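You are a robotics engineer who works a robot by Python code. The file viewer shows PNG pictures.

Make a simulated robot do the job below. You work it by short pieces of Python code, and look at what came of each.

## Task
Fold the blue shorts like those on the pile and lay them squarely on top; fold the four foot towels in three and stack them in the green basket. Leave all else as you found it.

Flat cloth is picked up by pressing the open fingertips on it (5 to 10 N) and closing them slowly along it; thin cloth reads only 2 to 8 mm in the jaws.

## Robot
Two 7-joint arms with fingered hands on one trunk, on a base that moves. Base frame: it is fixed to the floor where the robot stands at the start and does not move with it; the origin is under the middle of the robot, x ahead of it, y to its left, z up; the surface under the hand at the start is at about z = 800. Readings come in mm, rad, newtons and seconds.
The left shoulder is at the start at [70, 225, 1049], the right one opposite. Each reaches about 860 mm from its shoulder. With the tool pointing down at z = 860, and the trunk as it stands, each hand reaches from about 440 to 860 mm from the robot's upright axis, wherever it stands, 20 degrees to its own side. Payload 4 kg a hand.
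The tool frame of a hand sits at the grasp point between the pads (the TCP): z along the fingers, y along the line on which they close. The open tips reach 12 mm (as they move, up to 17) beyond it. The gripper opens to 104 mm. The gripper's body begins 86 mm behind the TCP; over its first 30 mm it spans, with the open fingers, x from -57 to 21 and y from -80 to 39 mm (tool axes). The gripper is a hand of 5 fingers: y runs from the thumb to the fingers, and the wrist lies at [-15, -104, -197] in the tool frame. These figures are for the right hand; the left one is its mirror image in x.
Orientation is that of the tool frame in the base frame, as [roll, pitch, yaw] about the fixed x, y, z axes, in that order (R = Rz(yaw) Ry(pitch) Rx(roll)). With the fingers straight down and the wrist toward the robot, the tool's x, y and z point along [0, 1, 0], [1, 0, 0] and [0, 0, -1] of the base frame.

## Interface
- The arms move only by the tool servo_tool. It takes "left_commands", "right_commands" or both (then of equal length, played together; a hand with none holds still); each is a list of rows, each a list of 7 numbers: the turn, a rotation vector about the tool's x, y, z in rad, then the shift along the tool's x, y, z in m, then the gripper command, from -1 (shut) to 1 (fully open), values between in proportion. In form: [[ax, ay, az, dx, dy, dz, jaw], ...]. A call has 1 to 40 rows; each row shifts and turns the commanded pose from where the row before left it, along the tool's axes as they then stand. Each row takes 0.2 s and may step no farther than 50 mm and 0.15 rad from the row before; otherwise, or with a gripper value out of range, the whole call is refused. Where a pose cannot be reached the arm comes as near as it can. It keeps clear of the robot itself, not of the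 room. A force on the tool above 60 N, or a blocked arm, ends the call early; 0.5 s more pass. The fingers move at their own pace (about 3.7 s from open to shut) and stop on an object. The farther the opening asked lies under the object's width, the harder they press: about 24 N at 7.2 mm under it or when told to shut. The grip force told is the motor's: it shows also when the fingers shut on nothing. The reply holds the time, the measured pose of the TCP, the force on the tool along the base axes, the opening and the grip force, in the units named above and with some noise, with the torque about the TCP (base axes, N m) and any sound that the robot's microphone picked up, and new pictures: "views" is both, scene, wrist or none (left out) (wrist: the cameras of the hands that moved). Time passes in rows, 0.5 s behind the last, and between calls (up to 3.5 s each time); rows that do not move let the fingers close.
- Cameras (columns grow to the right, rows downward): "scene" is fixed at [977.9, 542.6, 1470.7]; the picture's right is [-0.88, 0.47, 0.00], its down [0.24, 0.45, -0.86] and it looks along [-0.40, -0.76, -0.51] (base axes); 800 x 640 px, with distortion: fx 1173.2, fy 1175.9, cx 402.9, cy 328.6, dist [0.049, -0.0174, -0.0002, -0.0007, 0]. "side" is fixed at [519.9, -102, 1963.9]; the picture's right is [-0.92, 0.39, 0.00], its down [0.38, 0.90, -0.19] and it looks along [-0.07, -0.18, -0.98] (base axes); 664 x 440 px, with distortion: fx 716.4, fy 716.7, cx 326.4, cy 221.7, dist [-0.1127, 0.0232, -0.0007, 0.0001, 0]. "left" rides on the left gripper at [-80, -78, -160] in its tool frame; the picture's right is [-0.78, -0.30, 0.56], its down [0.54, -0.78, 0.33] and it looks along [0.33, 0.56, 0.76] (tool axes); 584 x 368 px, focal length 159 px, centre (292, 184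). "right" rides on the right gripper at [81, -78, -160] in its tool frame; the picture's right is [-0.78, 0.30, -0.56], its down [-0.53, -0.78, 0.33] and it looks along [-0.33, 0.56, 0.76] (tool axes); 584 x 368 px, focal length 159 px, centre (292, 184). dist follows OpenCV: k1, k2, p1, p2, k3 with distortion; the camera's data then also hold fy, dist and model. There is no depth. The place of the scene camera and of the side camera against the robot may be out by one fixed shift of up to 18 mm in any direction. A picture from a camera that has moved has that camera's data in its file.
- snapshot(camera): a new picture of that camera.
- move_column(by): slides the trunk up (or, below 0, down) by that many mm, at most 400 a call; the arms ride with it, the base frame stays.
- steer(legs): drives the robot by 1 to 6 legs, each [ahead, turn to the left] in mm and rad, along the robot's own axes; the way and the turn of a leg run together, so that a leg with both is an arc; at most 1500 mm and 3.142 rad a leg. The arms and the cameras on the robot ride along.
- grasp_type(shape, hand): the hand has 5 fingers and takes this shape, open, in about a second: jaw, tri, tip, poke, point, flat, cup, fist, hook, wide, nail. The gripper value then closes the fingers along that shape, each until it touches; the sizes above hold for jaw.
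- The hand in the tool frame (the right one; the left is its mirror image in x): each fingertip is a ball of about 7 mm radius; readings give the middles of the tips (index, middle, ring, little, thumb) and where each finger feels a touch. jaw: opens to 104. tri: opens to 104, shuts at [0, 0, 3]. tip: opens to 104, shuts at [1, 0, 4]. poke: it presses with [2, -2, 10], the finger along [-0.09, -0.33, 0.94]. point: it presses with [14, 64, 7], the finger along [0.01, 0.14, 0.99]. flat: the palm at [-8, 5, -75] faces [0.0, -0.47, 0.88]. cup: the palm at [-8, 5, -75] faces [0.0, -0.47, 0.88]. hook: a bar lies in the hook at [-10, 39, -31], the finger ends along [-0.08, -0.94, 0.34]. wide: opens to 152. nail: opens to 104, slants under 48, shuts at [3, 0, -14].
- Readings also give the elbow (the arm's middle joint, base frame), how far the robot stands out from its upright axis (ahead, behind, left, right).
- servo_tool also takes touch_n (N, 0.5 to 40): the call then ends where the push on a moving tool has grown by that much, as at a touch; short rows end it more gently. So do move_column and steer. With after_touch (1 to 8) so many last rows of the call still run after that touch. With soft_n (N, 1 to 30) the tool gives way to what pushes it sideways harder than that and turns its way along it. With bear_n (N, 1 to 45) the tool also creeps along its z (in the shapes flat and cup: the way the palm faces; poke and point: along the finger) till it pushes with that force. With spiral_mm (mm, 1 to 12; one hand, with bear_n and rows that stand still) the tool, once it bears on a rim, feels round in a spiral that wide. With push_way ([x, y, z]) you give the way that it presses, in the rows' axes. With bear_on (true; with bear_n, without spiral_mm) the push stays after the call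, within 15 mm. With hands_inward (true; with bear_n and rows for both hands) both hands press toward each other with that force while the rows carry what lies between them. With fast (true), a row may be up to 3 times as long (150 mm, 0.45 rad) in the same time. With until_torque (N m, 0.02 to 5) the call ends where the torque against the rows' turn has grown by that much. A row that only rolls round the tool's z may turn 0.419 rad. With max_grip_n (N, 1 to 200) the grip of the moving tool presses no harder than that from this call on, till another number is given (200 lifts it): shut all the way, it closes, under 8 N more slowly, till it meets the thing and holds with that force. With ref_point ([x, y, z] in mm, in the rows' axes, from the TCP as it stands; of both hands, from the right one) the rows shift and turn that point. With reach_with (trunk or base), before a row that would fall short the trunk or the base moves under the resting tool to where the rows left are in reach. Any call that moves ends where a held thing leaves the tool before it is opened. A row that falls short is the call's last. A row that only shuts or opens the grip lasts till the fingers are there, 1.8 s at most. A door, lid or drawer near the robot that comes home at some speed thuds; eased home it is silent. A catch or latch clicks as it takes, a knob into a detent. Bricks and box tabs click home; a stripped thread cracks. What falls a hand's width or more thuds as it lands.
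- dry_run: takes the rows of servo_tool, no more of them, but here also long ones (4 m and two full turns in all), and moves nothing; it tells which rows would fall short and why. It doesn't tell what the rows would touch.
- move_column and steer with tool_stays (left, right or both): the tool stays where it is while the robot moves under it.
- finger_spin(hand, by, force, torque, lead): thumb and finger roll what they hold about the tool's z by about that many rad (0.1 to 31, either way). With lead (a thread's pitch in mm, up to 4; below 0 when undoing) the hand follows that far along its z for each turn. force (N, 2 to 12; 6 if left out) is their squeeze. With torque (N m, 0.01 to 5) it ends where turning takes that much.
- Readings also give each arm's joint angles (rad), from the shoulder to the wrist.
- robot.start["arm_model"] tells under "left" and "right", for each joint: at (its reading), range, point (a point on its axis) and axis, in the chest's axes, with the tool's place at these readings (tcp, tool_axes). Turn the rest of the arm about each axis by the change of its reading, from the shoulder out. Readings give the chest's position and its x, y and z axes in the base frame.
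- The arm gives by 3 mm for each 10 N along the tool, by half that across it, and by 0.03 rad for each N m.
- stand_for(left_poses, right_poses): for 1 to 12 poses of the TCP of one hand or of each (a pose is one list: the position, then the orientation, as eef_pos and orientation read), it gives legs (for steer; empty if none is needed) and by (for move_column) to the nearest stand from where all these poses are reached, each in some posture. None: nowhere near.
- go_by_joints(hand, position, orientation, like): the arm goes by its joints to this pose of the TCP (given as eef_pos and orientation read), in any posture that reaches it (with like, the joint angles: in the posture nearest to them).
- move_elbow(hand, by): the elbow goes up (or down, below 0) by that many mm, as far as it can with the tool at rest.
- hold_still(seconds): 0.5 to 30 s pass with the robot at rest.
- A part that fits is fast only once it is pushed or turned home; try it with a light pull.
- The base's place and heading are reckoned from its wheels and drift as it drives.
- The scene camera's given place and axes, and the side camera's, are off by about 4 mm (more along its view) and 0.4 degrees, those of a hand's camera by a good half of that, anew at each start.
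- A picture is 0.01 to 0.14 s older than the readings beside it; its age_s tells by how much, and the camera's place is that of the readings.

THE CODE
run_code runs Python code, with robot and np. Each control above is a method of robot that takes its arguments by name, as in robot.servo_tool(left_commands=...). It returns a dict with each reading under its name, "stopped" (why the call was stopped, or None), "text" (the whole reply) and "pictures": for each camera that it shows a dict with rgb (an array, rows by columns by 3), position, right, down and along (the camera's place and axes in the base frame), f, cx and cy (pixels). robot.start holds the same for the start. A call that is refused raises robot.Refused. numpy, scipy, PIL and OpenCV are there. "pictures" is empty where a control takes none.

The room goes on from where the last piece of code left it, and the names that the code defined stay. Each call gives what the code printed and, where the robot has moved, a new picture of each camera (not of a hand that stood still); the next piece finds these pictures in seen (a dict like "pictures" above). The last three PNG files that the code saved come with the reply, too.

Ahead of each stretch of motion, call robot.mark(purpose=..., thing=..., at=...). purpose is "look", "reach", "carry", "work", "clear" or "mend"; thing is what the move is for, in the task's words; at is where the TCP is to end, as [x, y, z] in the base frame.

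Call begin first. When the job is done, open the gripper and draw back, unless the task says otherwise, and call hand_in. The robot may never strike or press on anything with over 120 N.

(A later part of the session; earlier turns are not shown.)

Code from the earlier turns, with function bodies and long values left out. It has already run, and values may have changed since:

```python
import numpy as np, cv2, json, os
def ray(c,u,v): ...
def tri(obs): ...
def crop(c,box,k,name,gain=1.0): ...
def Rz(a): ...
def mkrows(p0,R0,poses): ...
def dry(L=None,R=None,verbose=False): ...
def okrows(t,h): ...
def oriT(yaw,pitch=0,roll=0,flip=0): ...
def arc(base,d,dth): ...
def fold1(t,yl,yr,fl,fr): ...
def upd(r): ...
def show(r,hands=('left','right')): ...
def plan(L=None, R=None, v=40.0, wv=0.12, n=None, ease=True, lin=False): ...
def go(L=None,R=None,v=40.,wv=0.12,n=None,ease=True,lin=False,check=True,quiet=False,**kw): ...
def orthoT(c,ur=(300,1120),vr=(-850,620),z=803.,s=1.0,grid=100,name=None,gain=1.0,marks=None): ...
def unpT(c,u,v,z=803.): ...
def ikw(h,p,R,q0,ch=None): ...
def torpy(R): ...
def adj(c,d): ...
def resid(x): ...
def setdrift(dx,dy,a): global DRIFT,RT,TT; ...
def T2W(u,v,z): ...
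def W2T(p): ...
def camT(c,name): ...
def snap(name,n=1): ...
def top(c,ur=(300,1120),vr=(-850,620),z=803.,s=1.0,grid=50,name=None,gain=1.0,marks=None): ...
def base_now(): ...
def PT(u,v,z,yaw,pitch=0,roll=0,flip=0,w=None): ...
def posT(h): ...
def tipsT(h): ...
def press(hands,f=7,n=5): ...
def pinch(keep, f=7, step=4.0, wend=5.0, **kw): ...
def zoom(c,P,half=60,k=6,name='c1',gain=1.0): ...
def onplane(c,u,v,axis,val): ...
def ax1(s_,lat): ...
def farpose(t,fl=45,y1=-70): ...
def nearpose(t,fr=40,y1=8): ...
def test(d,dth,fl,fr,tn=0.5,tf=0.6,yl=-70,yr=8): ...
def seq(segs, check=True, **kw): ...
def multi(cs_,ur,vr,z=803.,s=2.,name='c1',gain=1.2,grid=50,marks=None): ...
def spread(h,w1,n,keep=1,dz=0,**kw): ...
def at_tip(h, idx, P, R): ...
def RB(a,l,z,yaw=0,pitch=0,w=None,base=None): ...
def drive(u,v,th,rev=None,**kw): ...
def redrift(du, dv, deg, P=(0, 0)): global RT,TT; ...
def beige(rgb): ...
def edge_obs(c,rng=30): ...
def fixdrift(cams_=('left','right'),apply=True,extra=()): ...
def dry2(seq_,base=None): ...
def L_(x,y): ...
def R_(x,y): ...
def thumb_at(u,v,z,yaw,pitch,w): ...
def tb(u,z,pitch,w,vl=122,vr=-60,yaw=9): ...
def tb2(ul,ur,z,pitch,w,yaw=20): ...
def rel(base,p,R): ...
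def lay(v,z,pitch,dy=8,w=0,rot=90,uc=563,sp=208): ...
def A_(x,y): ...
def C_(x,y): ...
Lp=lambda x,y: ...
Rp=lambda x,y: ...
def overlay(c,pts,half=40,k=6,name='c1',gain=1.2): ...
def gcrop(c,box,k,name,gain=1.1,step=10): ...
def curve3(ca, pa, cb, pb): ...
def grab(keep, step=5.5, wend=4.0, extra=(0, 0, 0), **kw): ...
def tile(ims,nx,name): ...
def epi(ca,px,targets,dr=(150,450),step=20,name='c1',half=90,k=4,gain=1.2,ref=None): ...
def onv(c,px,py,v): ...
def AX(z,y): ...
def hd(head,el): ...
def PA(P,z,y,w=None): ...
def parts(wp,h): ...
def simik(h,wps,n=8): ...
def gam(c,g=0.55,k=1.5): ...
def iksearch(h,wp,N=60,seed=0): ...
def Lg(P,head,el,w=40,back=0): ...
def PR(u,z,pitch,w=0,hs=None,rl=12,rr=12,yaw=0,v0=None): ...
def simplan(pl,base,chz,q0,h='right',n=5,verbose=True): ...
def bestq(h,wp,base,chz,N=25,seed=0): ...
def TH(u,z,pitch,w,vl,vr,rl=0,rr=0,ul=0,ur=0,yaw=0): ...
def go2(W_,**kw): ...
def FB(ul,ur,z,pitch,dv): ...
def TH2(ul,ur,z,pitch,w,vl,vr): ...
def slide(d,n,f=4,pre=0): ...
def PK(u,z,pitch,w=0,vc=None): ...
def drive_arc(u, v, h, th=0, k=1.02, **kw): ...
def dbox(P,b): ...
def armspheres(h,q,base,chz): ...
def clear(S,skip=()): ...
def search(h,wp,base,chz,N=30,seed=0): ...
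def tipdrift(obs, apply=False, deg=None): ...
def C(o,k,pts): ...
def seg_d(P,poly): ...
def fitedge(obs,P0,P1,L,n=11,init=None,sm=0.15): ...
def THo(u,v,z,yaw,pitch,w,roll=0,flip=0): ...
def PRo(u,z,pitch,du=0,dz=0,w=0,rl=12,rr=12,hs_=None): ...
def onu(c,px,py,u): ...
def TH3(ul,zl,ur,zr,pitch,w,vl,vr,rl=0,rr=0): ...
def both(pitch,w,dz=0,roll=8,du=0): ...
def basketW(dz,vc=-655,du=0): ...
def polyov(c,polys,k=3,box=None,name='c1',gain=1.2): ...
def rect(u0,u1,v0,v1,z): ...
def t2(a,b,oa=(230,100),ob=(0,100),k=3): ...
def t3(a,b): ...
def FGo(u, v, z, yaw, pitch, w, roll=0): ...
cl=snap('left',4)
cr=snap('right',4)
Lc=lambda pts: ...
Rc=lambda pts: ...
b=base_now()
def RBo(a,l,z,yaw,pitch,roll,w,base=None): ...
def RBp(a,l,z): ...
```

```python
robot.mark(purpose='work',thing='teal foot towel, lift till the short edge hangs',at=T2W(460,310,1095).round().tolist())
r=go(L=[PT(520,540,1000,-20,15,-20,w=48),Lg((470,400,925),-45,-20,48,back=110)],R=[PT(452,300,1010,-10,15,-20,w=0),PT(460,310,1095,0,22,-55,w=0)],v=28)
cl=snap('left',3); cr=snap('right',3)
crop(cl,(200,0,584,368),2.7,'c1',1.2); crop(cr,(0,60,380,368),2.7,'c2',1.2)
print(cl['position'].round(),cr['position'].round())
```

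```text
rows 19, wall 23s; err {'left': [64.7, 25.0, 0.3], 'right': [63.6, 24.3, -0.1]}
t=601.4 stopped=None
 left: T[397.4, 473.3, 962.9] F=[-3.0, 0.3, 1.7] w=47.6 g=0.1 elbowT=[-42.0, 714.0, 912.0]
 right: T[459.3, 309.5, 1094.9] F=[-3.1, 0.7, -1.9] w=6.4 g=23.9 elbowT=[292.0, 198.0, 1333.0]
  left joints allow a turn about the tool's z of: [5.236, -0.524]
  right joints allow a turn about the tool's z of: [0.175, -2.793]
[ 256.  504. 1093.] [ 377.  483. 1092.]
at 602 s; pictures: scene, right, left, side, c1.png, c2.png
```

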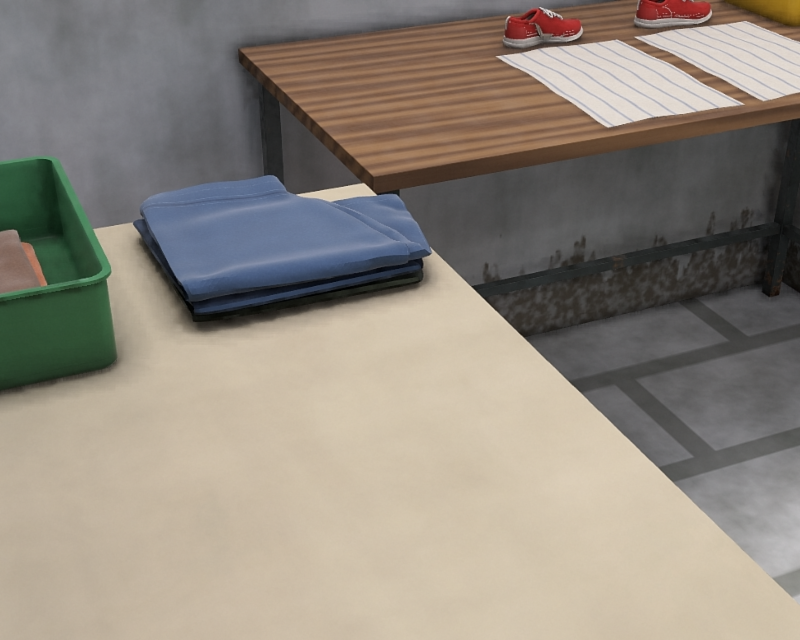

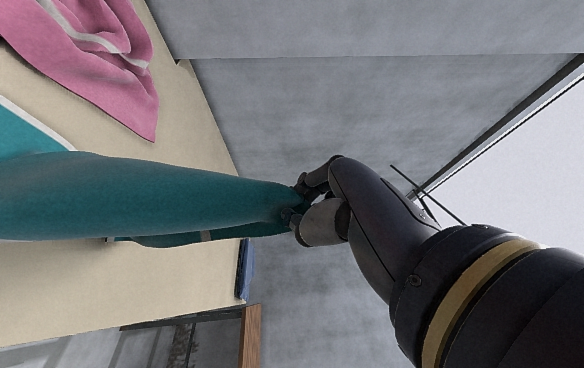

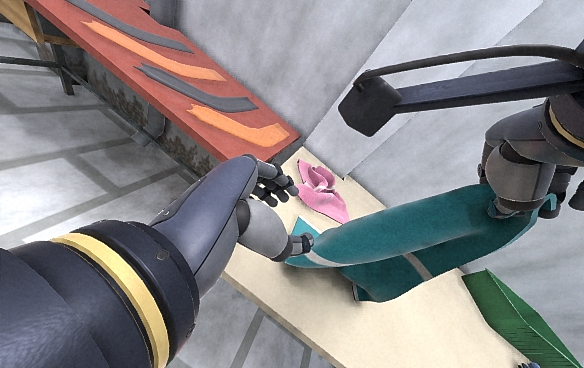

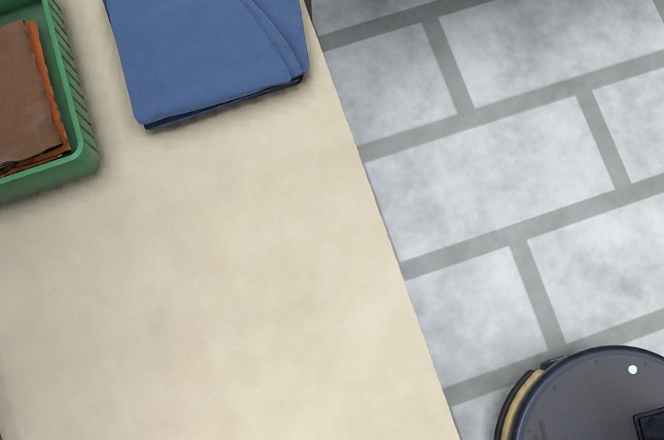

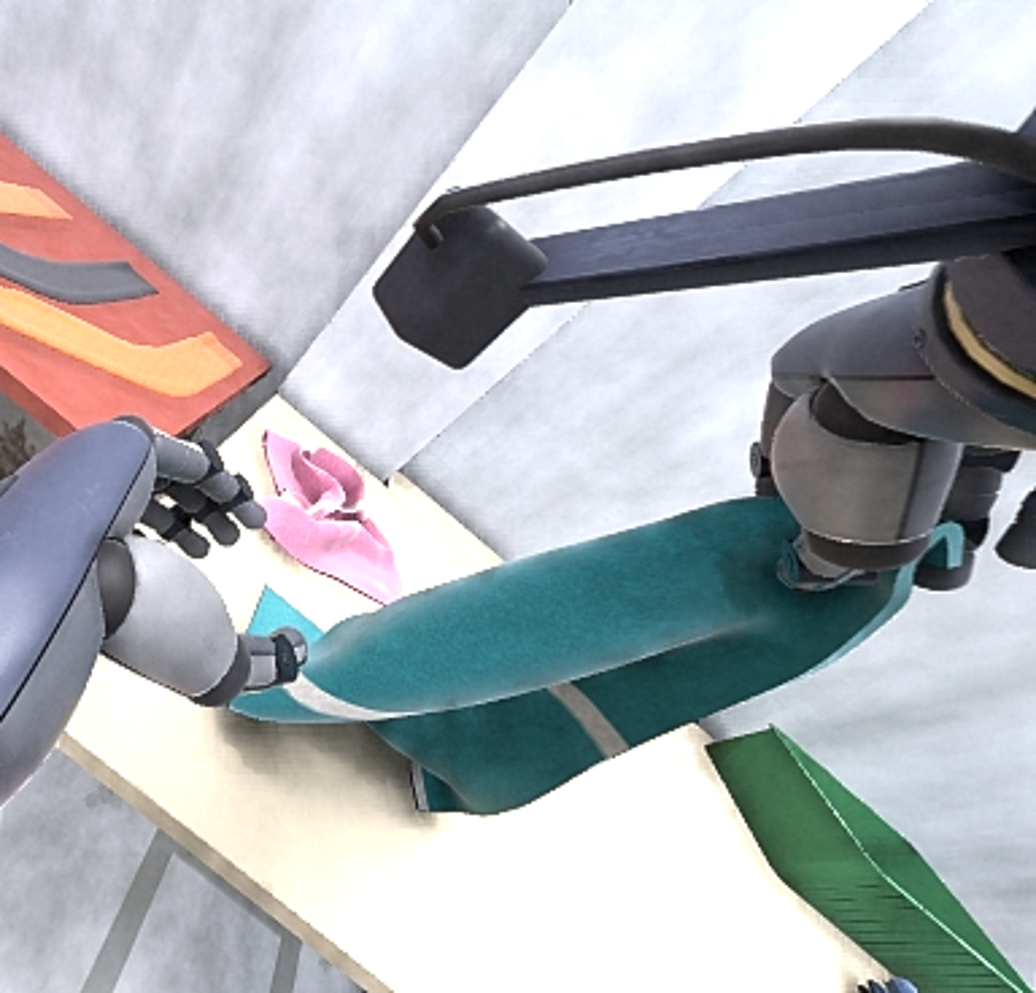

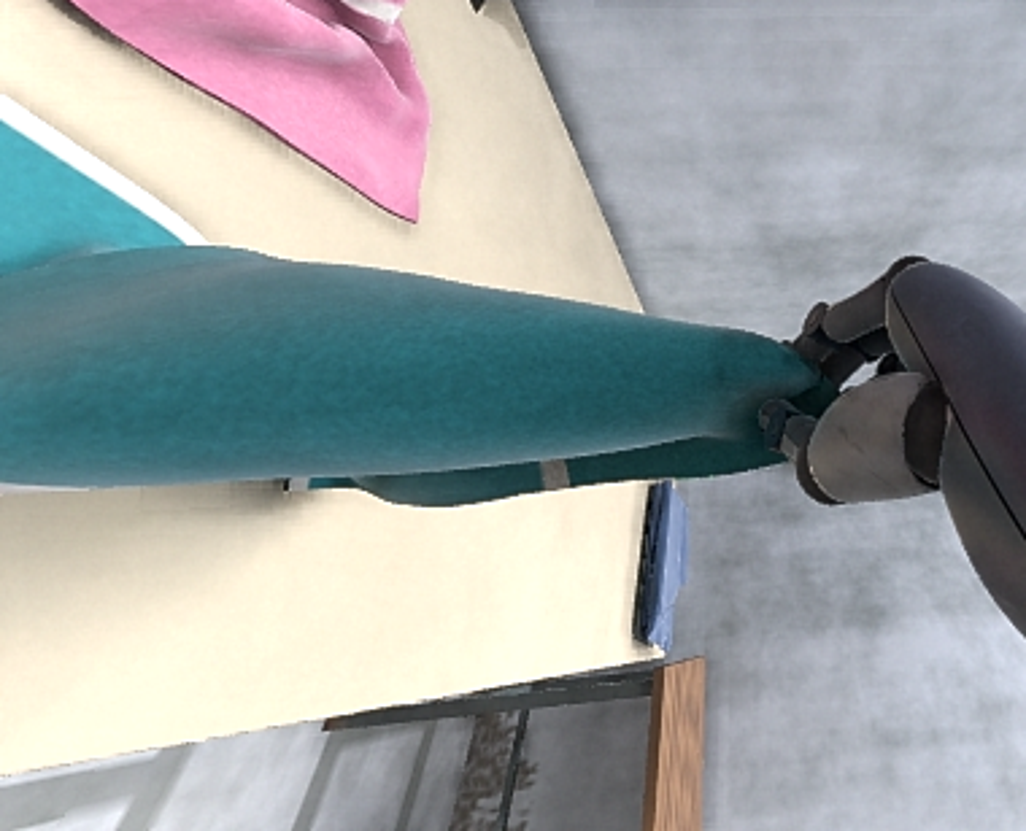

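```python
WR=[PT(475,305,1180,30,20,-57,w=0),PT(500,300,1225,70,18,-60,w=0),PT(510,290,1215,105,15,-60,w=0)]
WL=[Lg((470,380,985),-55,-15,48,back=130),Lg((475,350,1005),-65,-12,48,back=140),Lg((480,330,1005),-75,-10,48,back=140)]
print(dry2(list(zip(WL,WR))))
print([parts(w,'right') for w in WR],[parts(w,'left') for w in WL])
```

```text
left hand would fall short: row 1 (row 1: joint 4 at its end (1 is at the shoulder); short by 15.0 mm and 0.052 rad; another posture of the arm reaches the last pose; wit
[{'wrist': [276.0, 372.0, 1257.0], 'cam': [317.0, 419.0, 1171.0], 'little': [481.0, 300.0, 1230.0]}, {'wrist': [301.0, 230.0, 1299.0], 'cam': [305.0, 289.0, 1210.0], 'little': [506.0, 303.0, 1276.0]}, {'wrist': [386.0, 123.0, 1296.0], 'cam': [357.0, 168.0, 1204.0], 'little': [513.0, 298.0, 1265.0]}] [{'wrist': [201.0, 582.0, 1055.0], 'cam': [257.0, 548.0, 1138.0], 'little': [397.0, 518.0, 982.0]}, {'wrist': [240.0, 608.0, 1060.0], 'cam': [287.0, 568.0, 1147.0], 'little': [424.0, 508.0, 996.0]}, {'wrist': [293.0, 626.0, 1049.0], 'cam': [332.0, 582.0, 1137.0], 'little': [457.0, 494.0, 990.0]}]
at 602 s; pictures: scene, side
```

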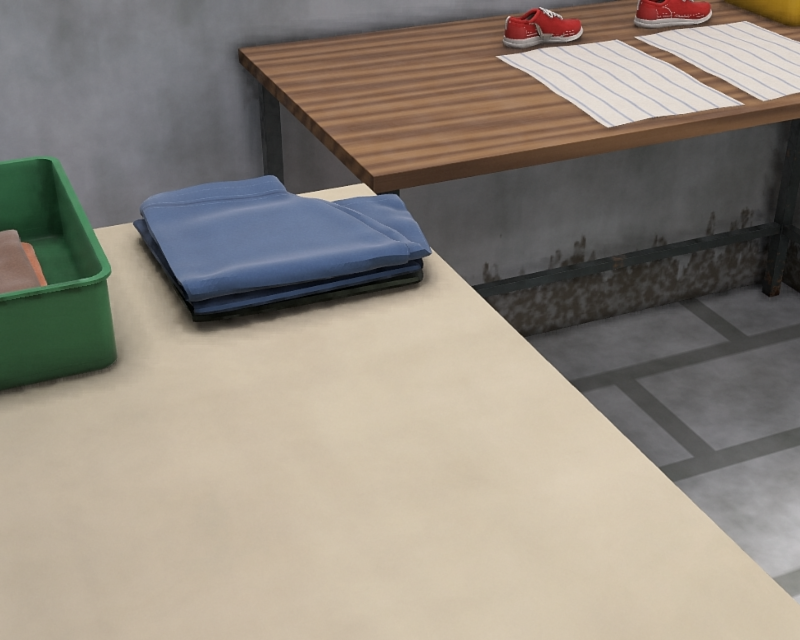

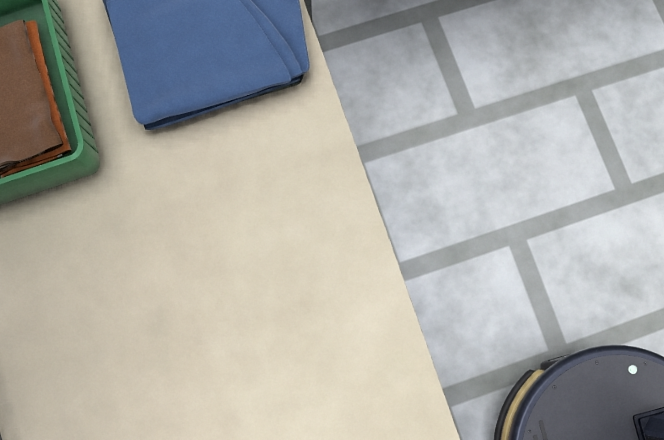

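```python
WL=[Lg((510,380,975),-58,-15,48,back=130),Lg((505,350,1000),-68,-12,48,back=140),Lg((500,330,1005),-80,-10,48,back=140)]
r=go(L=WL,R=WR,v=28,wv=0.11)
r=upd(robot.hold_still(seconds=0.6))
cl=snap('left',3); cr=snap('right',3)
crop(cl,(200,0,584,368),2.7,'c1',1.3); crop(cr,(0,60,380,368),2.7,'c2',1.3)
print(cl['position'].round(),cr['position'].round())
```

```text
rows 19, wall 24s; err {'left': [63.6, 24.6, 0.1], 'right': [63.7, 26.2, 0.1]}
t=606.8 stopped=None
 left: T[475.5, 465.6, 1029.4] F=[-1.5, 0.1, 3.2] w=47.6 g=0.1 elbowT=[121.0, 864.0, 1041.0]
 right: T[509.5, 291.4, 1215.1] F=[-1.6, -0.5, -1.8] w=6.4 g=24.0 elbowT=[168.0, -91.0, 1354.0]
  left joints allow a turn about the tool's z of: [6.283, -2.967]
  right joints allow a turn about the tool's z of: [2.967, -4.363]
[ 374.  592. 1137.] [ 361.  169. 1207.]
at 608 s; pictures: scene, right, left, side, c1.png, c2.png
```

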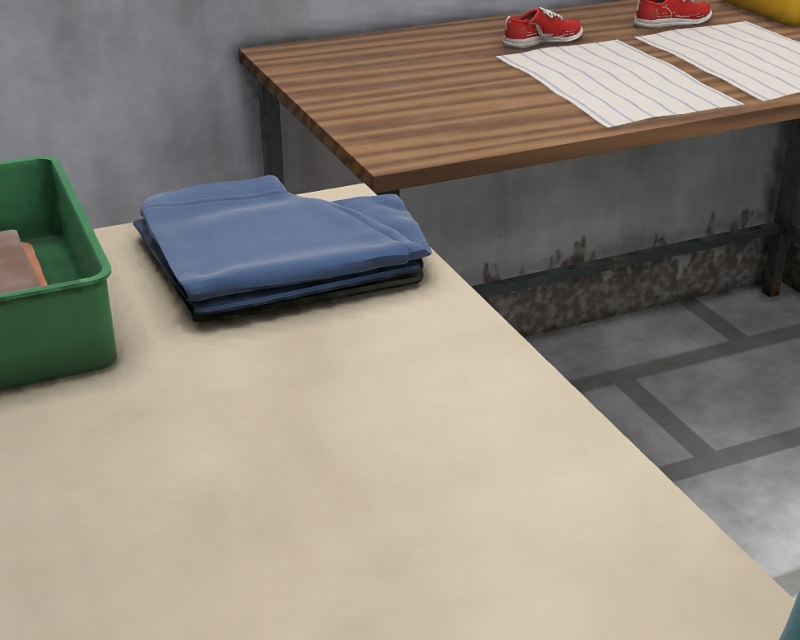

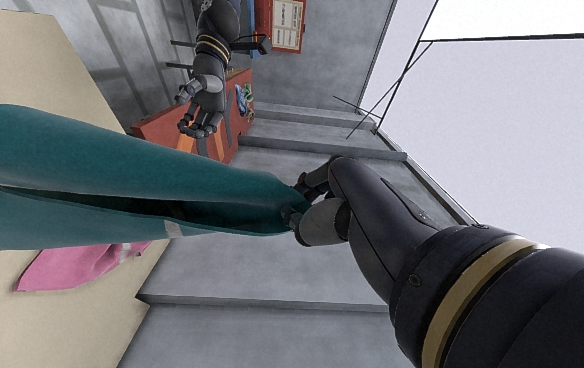

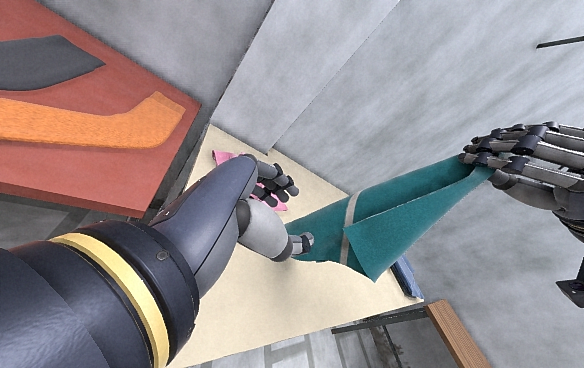

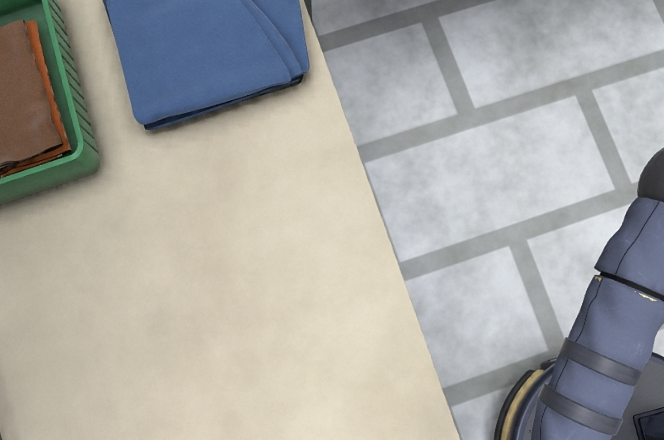

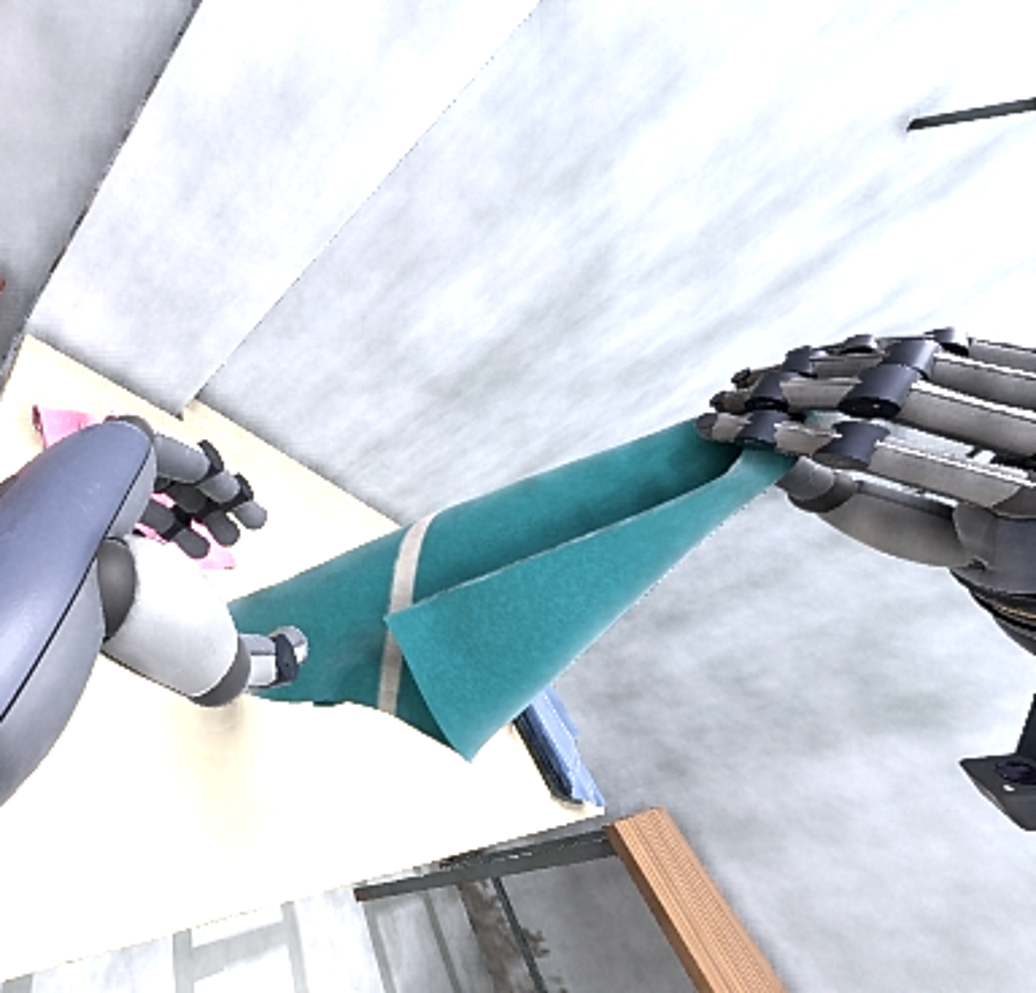

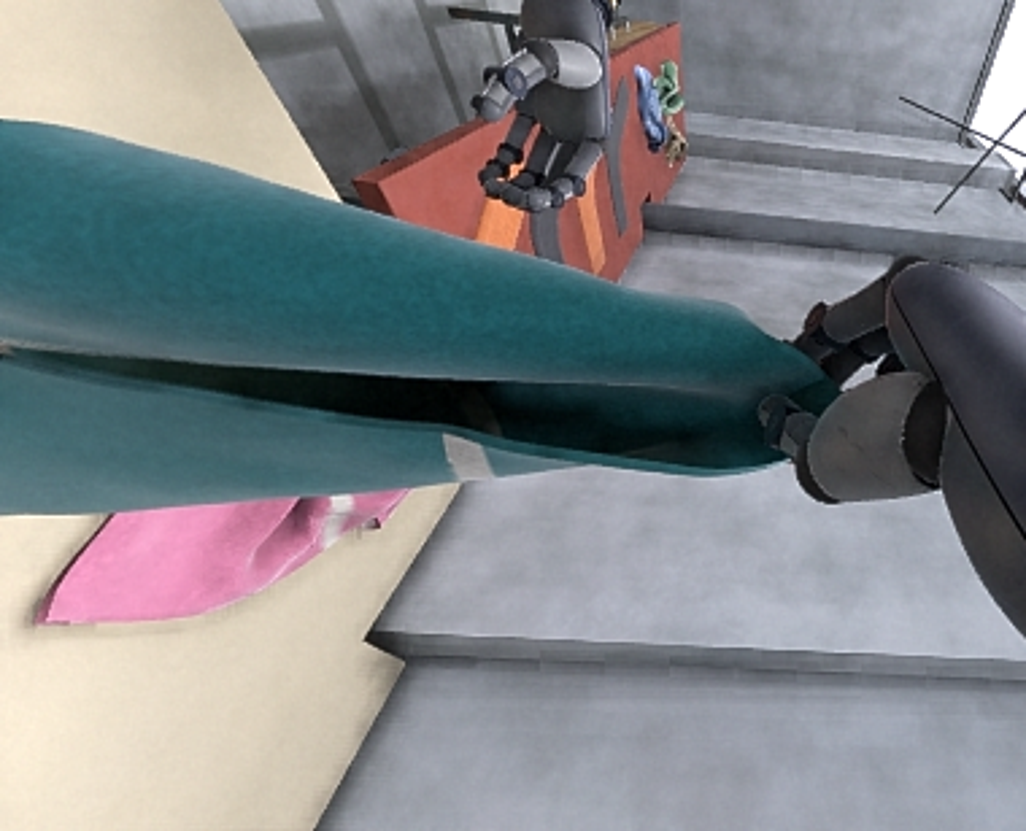

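```python
Lc=lambda pts:C((200,0),2.7,pts); Rc=lambda pts:C((0,60),2.7,pts)
G=posT('right')
def onsphere(c,p,G,R):
    d=ray(c,*p); o=np.array(c['position'])-G; b_=o@d; q=b_*b_-(o@o-R*R)
    if q<0: return ['none, closest',(c['position']-d*b_).round(),round(np.sqrt(o@o-b_*b_))]
    return [(c['position']+d*(-b_+s*np.sqrt(q))).round() for s in(-1,1)]
for nm,p in (('P2',(387,618)),('mid long',(425,690)),('turn',(468,760)),('edge mid',(560,548)),('edge top',(730,468))):
    p=Lc([p])[0]; print(nm,[ (t,(cl['position']+ray(cl,*p)*t).round().tolist(),round(np.linalg.norm(cl['position']+ray(cl,*p)*t-G))) for t in (280,300,320,340,360)])
print('right cam silhouette of the flap:')
for p in ((0,120),(100,133),(250,175),(450,235),(620,290)):
    p=Rc([p])[0]; print([(cr['position']+ray(cr,*p)*t).round().tolist() for t in (200,240,280)])
```

```text
P2 [(280, [479.0, 355.0, 1031.0], 197), (300, [487.0, 339.0, 1023.0], 199), (320, [495.0, 322.0, 1016.0], 202), (340, [502.0, 305.0, 1008.0], 208), (360, [510.0, 288.0, 1000.0], 215)]
mid long [(280, [439.0, 342.0, 1029.0], 205), (300, [444.0, 324.0, 1021.0], 207), (320, [449.0, 306.0, 1014.0], 211), (340, [453.0, 288.0, 1006.0], 217), (360, [458.0, 271.0, 998.0], 224)]
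turn [(280, [404.0, 334.0, 1032.0], 215), (300, [406.0, 316.0, 1025.0], 218), (320, [408.0, 297.0, 1017.0], 222), (340, [410.0, 279.0, 1010.0], 228), (360, [413.0, 260.0, 1002.0], 236)]
edge mid [(280, [478.0, 332.0, 1126.0], 103), (300, [485.0, 314.0, 1126.0], 95), (320, [493.0, 295.0, 1125.0], 92), (340, [500.0, 277.0, 1124.0], 93), (360, [508.0, 258.0, 1123.0], 98)]
edge top [(280, [472.0, 337.0, 1198.0], 61), (300, [480.0, 319.0, 1202.0], 43), (320, [487.0, 301.0, 1207.0], 26), (340, [494.0, 282.0, 1211.0], 19), (360, [501.0, 264.0, 1215.0], 29)]
right cam silhouette of the flap:
[[404.0, 268.0, 1039.0], [412.0, 288.0, 1005.0], [421.0, 308.0, 971.0]]
[[408.0, 277.0, 1045.0], [417.0, 298.0, 1013.0], [427.0, 320.0, 980.0]]
[[421.0, 289.0, 1059.0], [433.0, 313.0, 1029.0], [445.0, 337.0, 999.0]]
[[446.0, 308.0, 1092.0], [464.0, 336.0, 1069.0], [481.0, 364.0, 1046.0]]
[[474.0, 321.0, 1144.0], [497.0, 351.0, 1131.0], [519.0, 382.0, 1118.0]]
at 608 s; pictures: none, as the robot has not moved
```

```python
for yaw,ro,hd_ in ((140,-62,-110),(150,-65,-110),(160,-65,-100),(150,-65,-125)):
    WR=[PT(520,290,1212,yaw,12,ro,w=0)]*2
    WL=[Lg((485,305,1035),hd_,-5,48,back=90),Lg((470,295,1035),hd_,-5,48,back=0)]
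    print(yaw,hd_,dry2(list(zip(WL,WR))),parts(WR[0],'right'),parts(WL[1],'left'))
```

```text
140 -110 every row is in reach {'wrist': [507.0, 83.0, 1294.0], 'cam': [464.0, 103.0, 1199.0], 'little': [515.0, 299.0, 1262.0]} {'wrist': [440.0, 516.0, 1037.0], 'cam': [449.0, 465.0, 1130.0], 'little': [497.0, 309.0, 994.0]}
150 -110 every row is in reach {'wrist': [539.0, 80.0, 1285.0], 'cam': [495.0, 97.0, 1190.0], 'little': [512.0, 296.0, 1262.0]} {'wrist': [440.0, 516.0, 1037.0], 'cam': [449.0, 465.0, 1130.0], 'little': [497.0, 309.0, 994.0]}
160 -100 every row is in reach {'wrist': [576.0, 87.0, 1285.0], 'cam': [529.0, 96.0, 1190.0], 'little': [511.0, 294.0, 1262.0]} {'wrist': [402.0, 508.0, 1037.0], 'cam': [420.0, 459.0, 1130.0], 'little': [494.0, 314.0, 994.0]}
150 -125 every row is in reach {'wrist': [539.0, 80.0, 1285.0], 'cam': [495.0, 97.0, 1190.0], 'little': [512.0, 296.0, 1262.0]} {'wrist': [498.0, 516.0, 1037.0], 'cam': [493.0, 465.0, 1130.0], 'little': [499.0, 302.0, 994.0]}
at 609 s; pictures: scene, side
```

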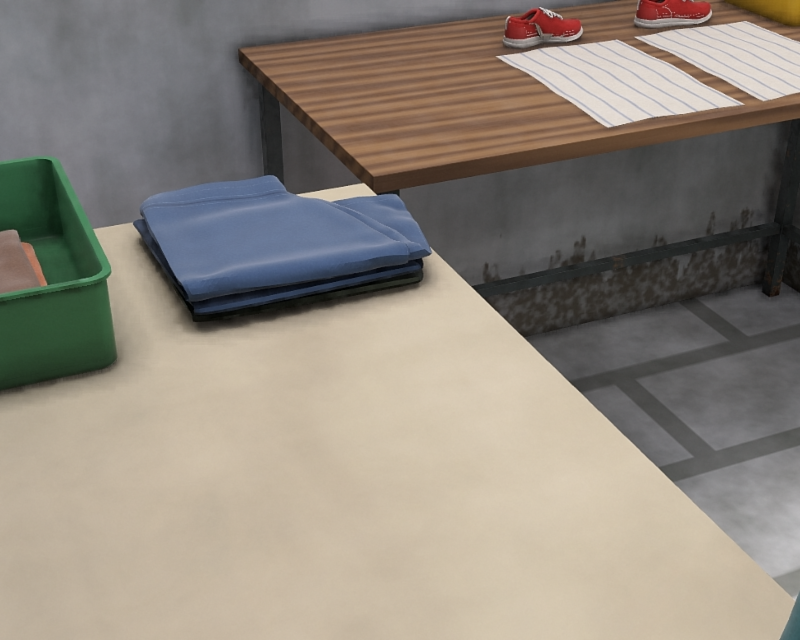

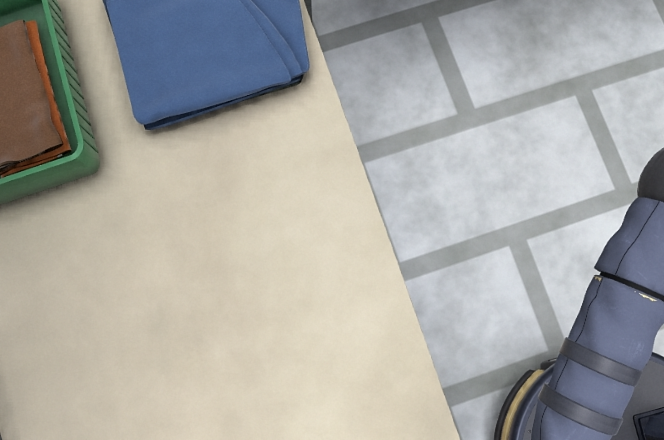

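```python
clA=cl; GA=posT('right'); pA={'P2':Lc([(387,618)])[0]}
robot.mark(purpose='reach',thing='teal foot towel, second corner',at=T2W(470,300,1035).round().tolist())
r=go(L=[Lg((472,305,1035),-105,-5,52,back=85)],R=[PT(510,290,1215,155,15,-60,w=0)],wv=0.09)
r=upd(robot.hold_still(seconds=0.6))
cl=snap('left',1); cr=snap('right',1); cl2=snap('left',1)
crop(cl,(230,60,584,368),3,'c1',1.3); crop(cl2,(230,60,584,368),3,'c2',1.3); crop(cr,(0,60,380,368),2.7,'c3',1.3)
```

```text
rows 12, wall 11s; err {'left': [63.8, 24.4, 0.4], 'right': [64.0, 24.6, -0.2]}
t=611.6 stopped=None
 left: T[493.5, 386.5, 1042.8] F=[-0.5, 1.8, 2.1] w=50.4 g=0.1 elbowT=[258.0, 828.0, 1152.0]
 right: T[509.8, 289.8, 1214.8] F=[-0.3, -0.3, -1.8] w=6.4 g=24.4 elbowT=[264.0, -8.0, 1310.0]
  left joints allow a turn about the tool's z of: [2.094, -0.698]
  right joints allow a turn about the tool's z of: [1.92, -6.283]
at 613 s; pictures: scene, right, left, side, c1.png, c2.png, c3.png
```

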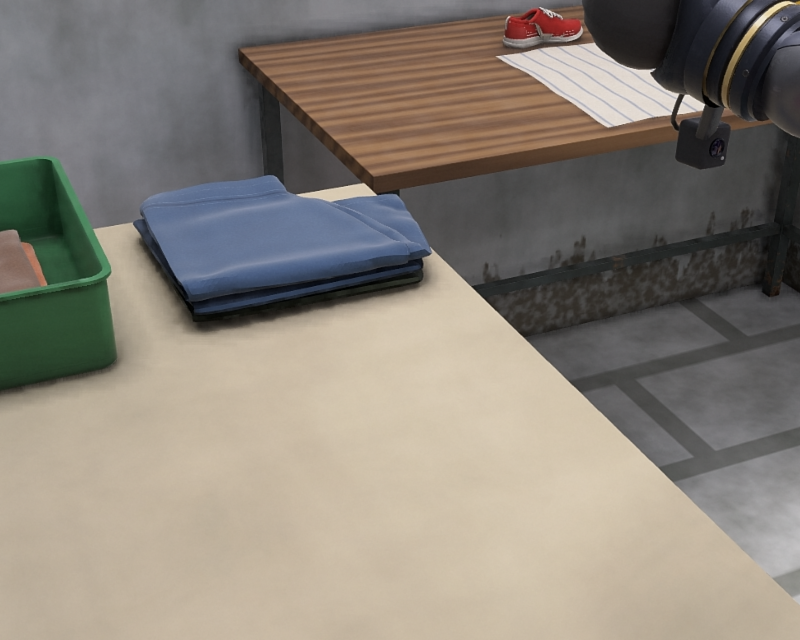

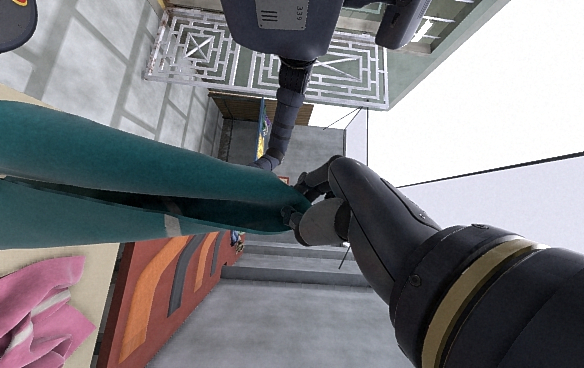

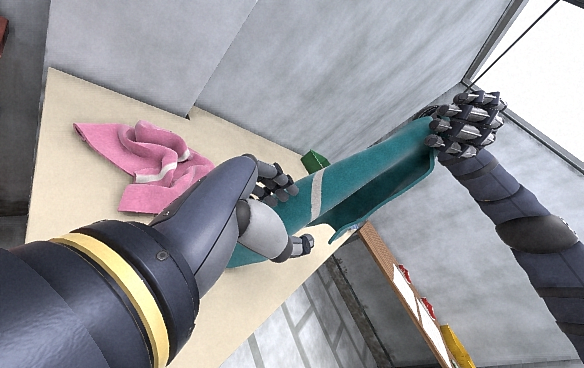

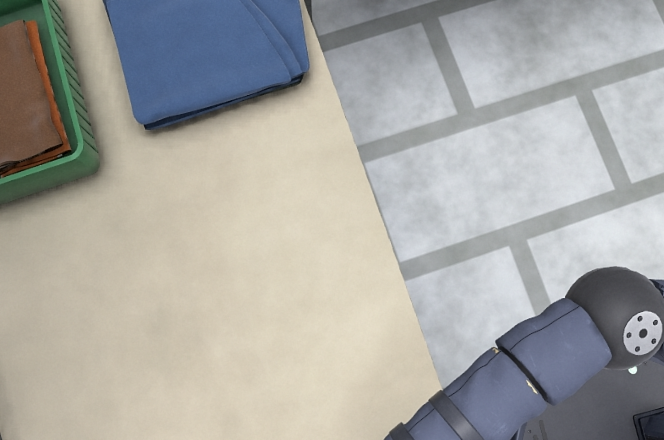

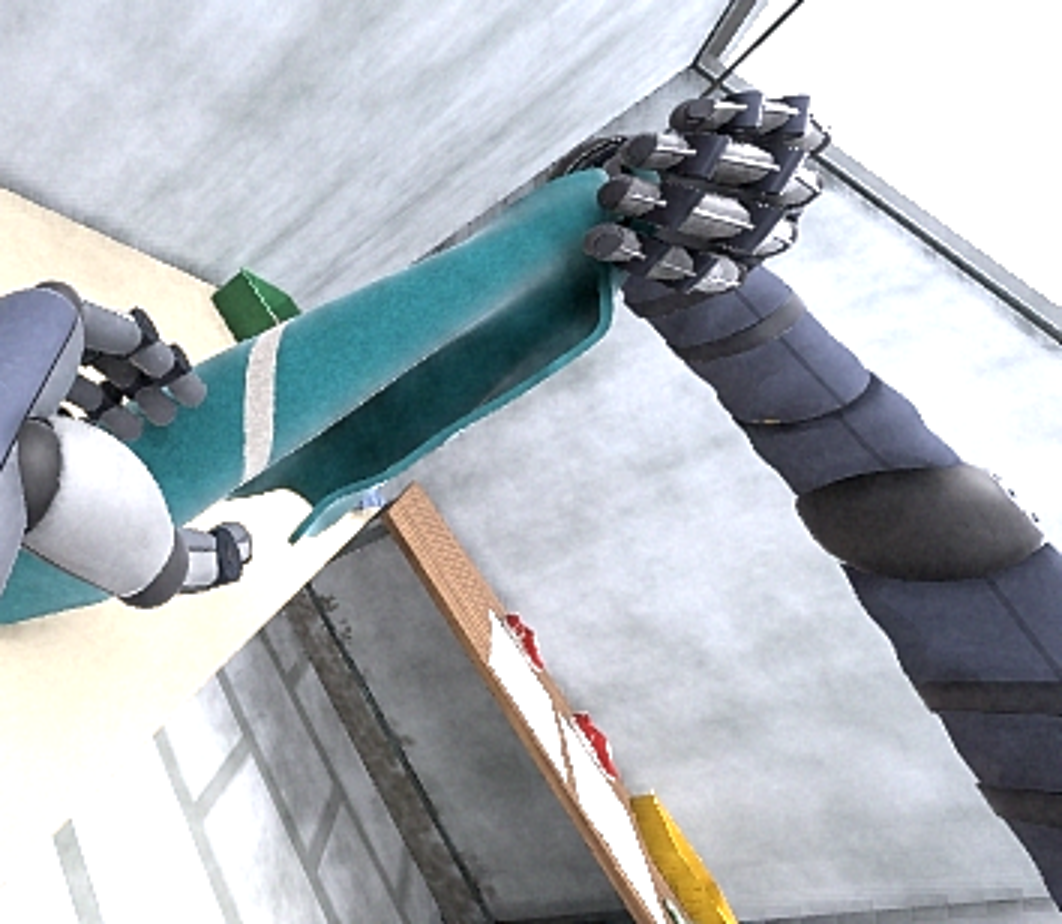

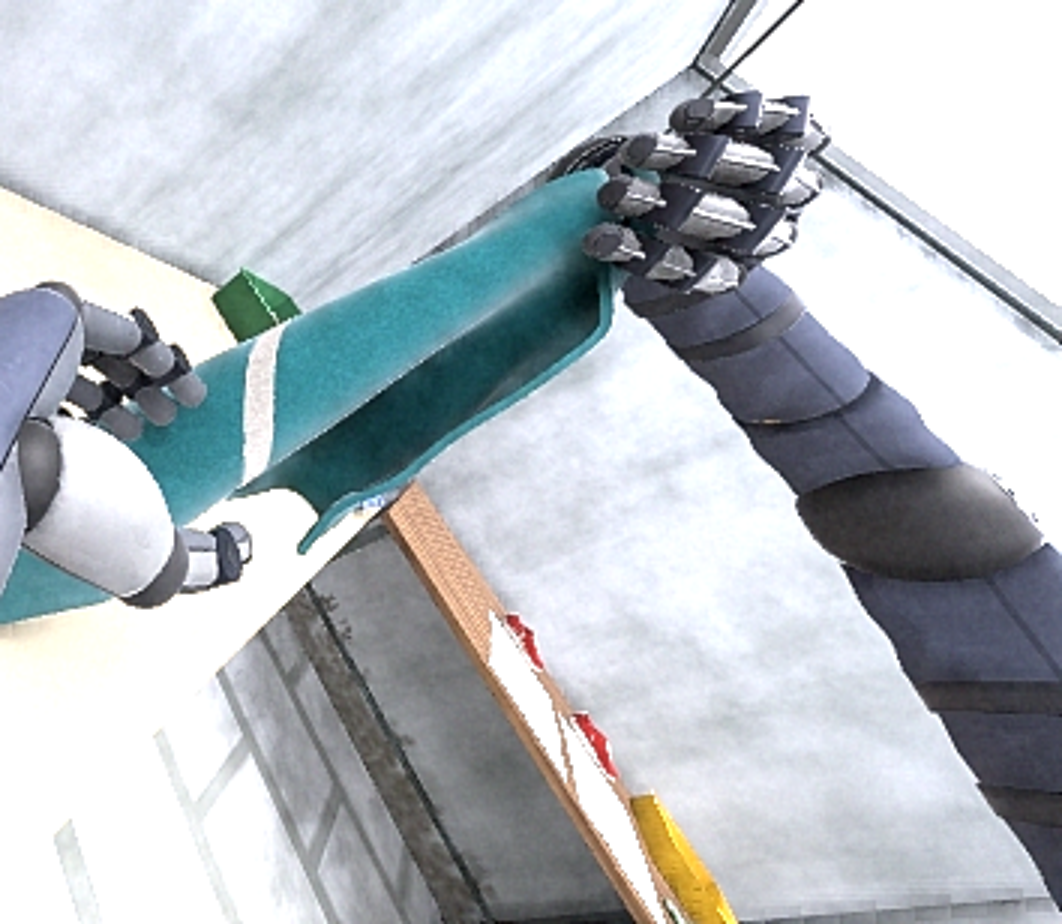

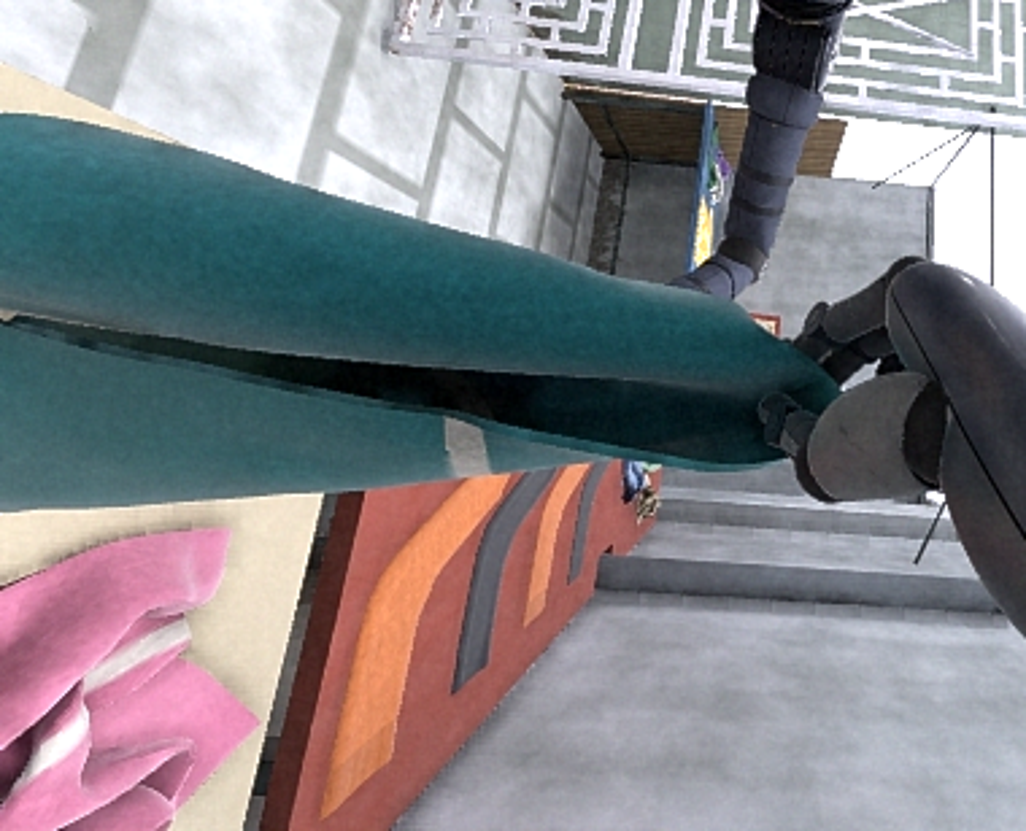

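```python
def rotcam(c,G0,G1,deg):
    Q=Rz(np.radians(deg)); c=dict(c); c['position']=Q@(np.array(c['position'])-G0)+G1
    for k in('right','down','along'): c[k]=Q@np.array(c[k])
    return c
cA=rotcam(clA,GA,posT('right'),50)
Lc=lambda pts:C((230,60),3,pts); La=lambda pts:C((200,0),2.7,pts)
print(cl['position'].round(),cA['position'].round())
print('P2',tri([(cl,*Lc([(297,546)])[0]),(cA,*pA['P2'])]))
print(curve3(cl,Lc([(312,522),(335,500),(400,472),(470,420),(560,365),(600,330)]),cA,La([(387,618),(450,592),(560,548),(650,510),(730,468),(745,452)])))
print('long edge',curve3(cA,La([(400,645),(425,690),(450,735)]),cl,Lc([(297,546),(315,515),(305,495),(280,488),(235,497)])))
print('main body',[(cl['position']+ray(cl,*p)*t).round().tolist() for p in Lc([(250,480)]) for t in (200,230,260)])
```

```text
[ 458.  553. 1137.] [ 192.  379. 1137.]
P2 (array([ 443.56575317,  307.37088525, 1029.67273714]), [array([ 0.1, -0.1]), array([-0.1,  0. ])])
[[ 450.3  303.8 1042.1    0.    12. ]
 [ 454.4  300.8 1057.7    0.3   26. ]
 [ 451.7  297.8 1092.8    0.4   58. ]
 [ 457.4  291.5 1131.9    0.   100. ]
 [ 459.7  287.6 1174.9    0.   153. ]
 [ 464.5  286.2 1194.8    0.4  179. ]]
long edge [[ 444.5  289.5 1025.4    0.    11. ]
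 [ 446.7  258.6 1019.5    0.    30. ]
 [ 476.5  211.3 1000.2    0.   123. ]]
main body [[477.0, 372.0, 1054.0], [480.0, 345.0, 1041.0], [483.0, 318.0, 1029.0]]
at 613 s; pictures: none, as the robot has not moved
```

```python
P=np.array([445,283,1044.])
r=go(L=[Lg(P,-95,-10,38,back=50),Lg(P,-93,-11,36,back=0)],v=22)
cl=snap('left',1); crop(cl,(240,130,440,300),5,'c1',1.3)
```

```text
rows 8, wall 9s; err {'left': [64.8, 24.8, -0.2]}
t=616.0 stopped=None
 left: T[445.6, 283.0, 1043.8] F=[-2.6, -0.5, 2.2] w=36.8 g=0.1 elbowT=[225.0, 761.0, 1001.0]
  left joints allow a turn about the tool's z of: [6.283, -2.967]
at 616 s; pictures: scene, left, side, c1.png
```

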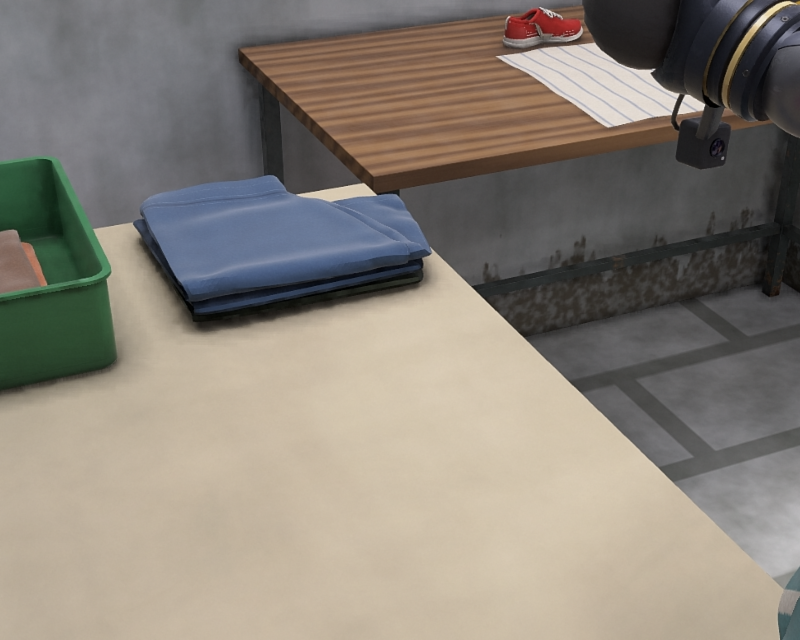

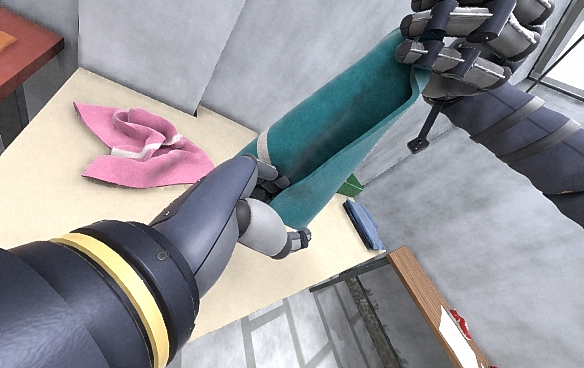

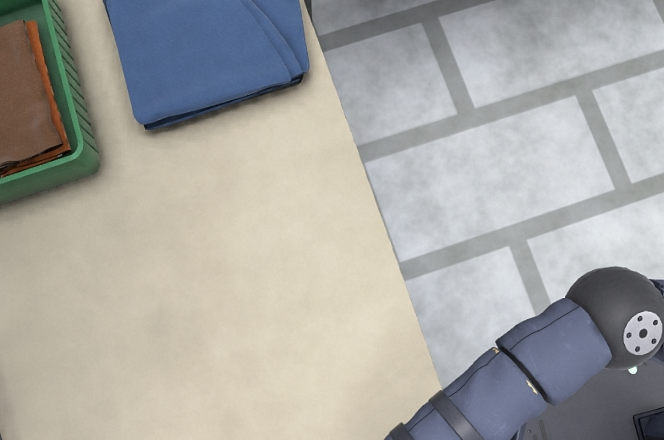

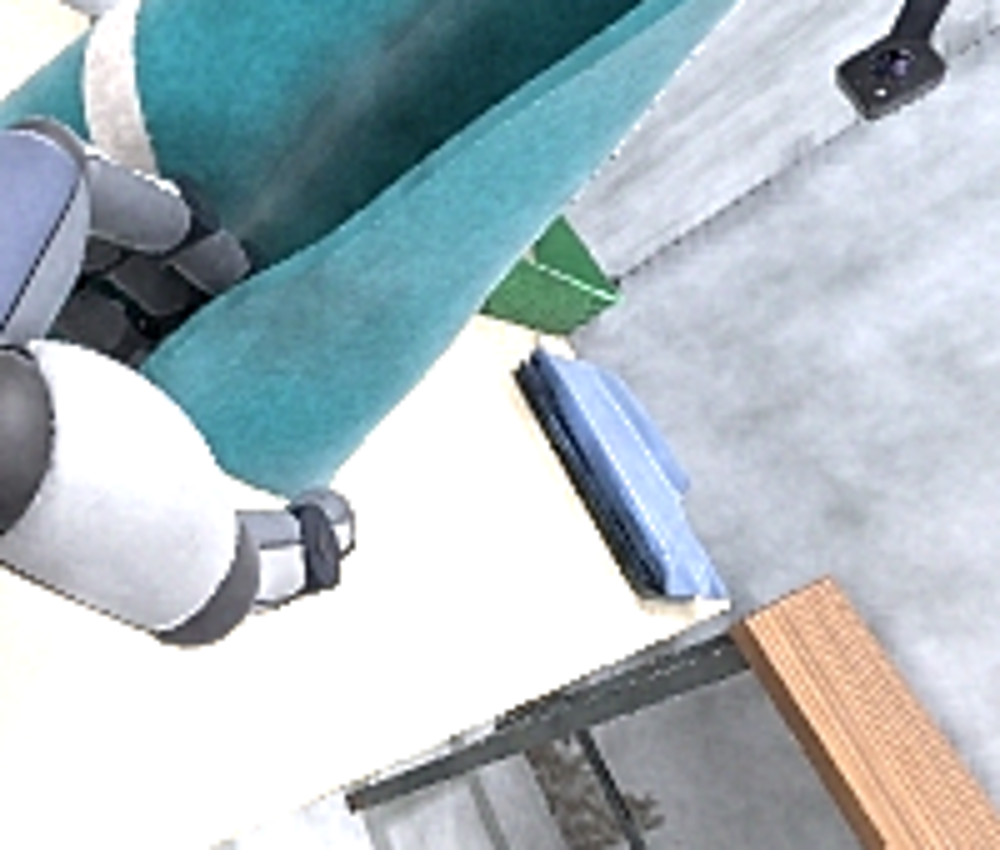

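```python
r=grab({'left':0},extra=(3,0,0))
cl=snap('left',1); crop(cl,(240,130,440,300),5,'c1',1.3)
print(tipsT('left'),np.linalg.norm(posT('left')-posT('right')))
```

```text
t=622.5 stopped=None
 left: T[447.8, 282.1, 1044.4] F=[-2.3, -0.6, 2.6] w=6.4 g=24.1 elbowT=[227.0, 760.0, 1002.0]
  left_mean force: [-2.33, -0.67, 2.65]
  right_mean force: [-0.06, -0.46, -2.06]
  left joints allow a turn about the tool's z of: [6.283, -2.967]
wall 28
[[ 459.5  276.  1049.8]
 [ 457.   280.5 1033.3]
 [ 454.   287.  1018.3]
 [ 457.   301.2 1005. ]
 [ 444.   281.3 1044.9]] 181.41887994362642
at 623 s; pictures: scene, left, side, c1.png
```

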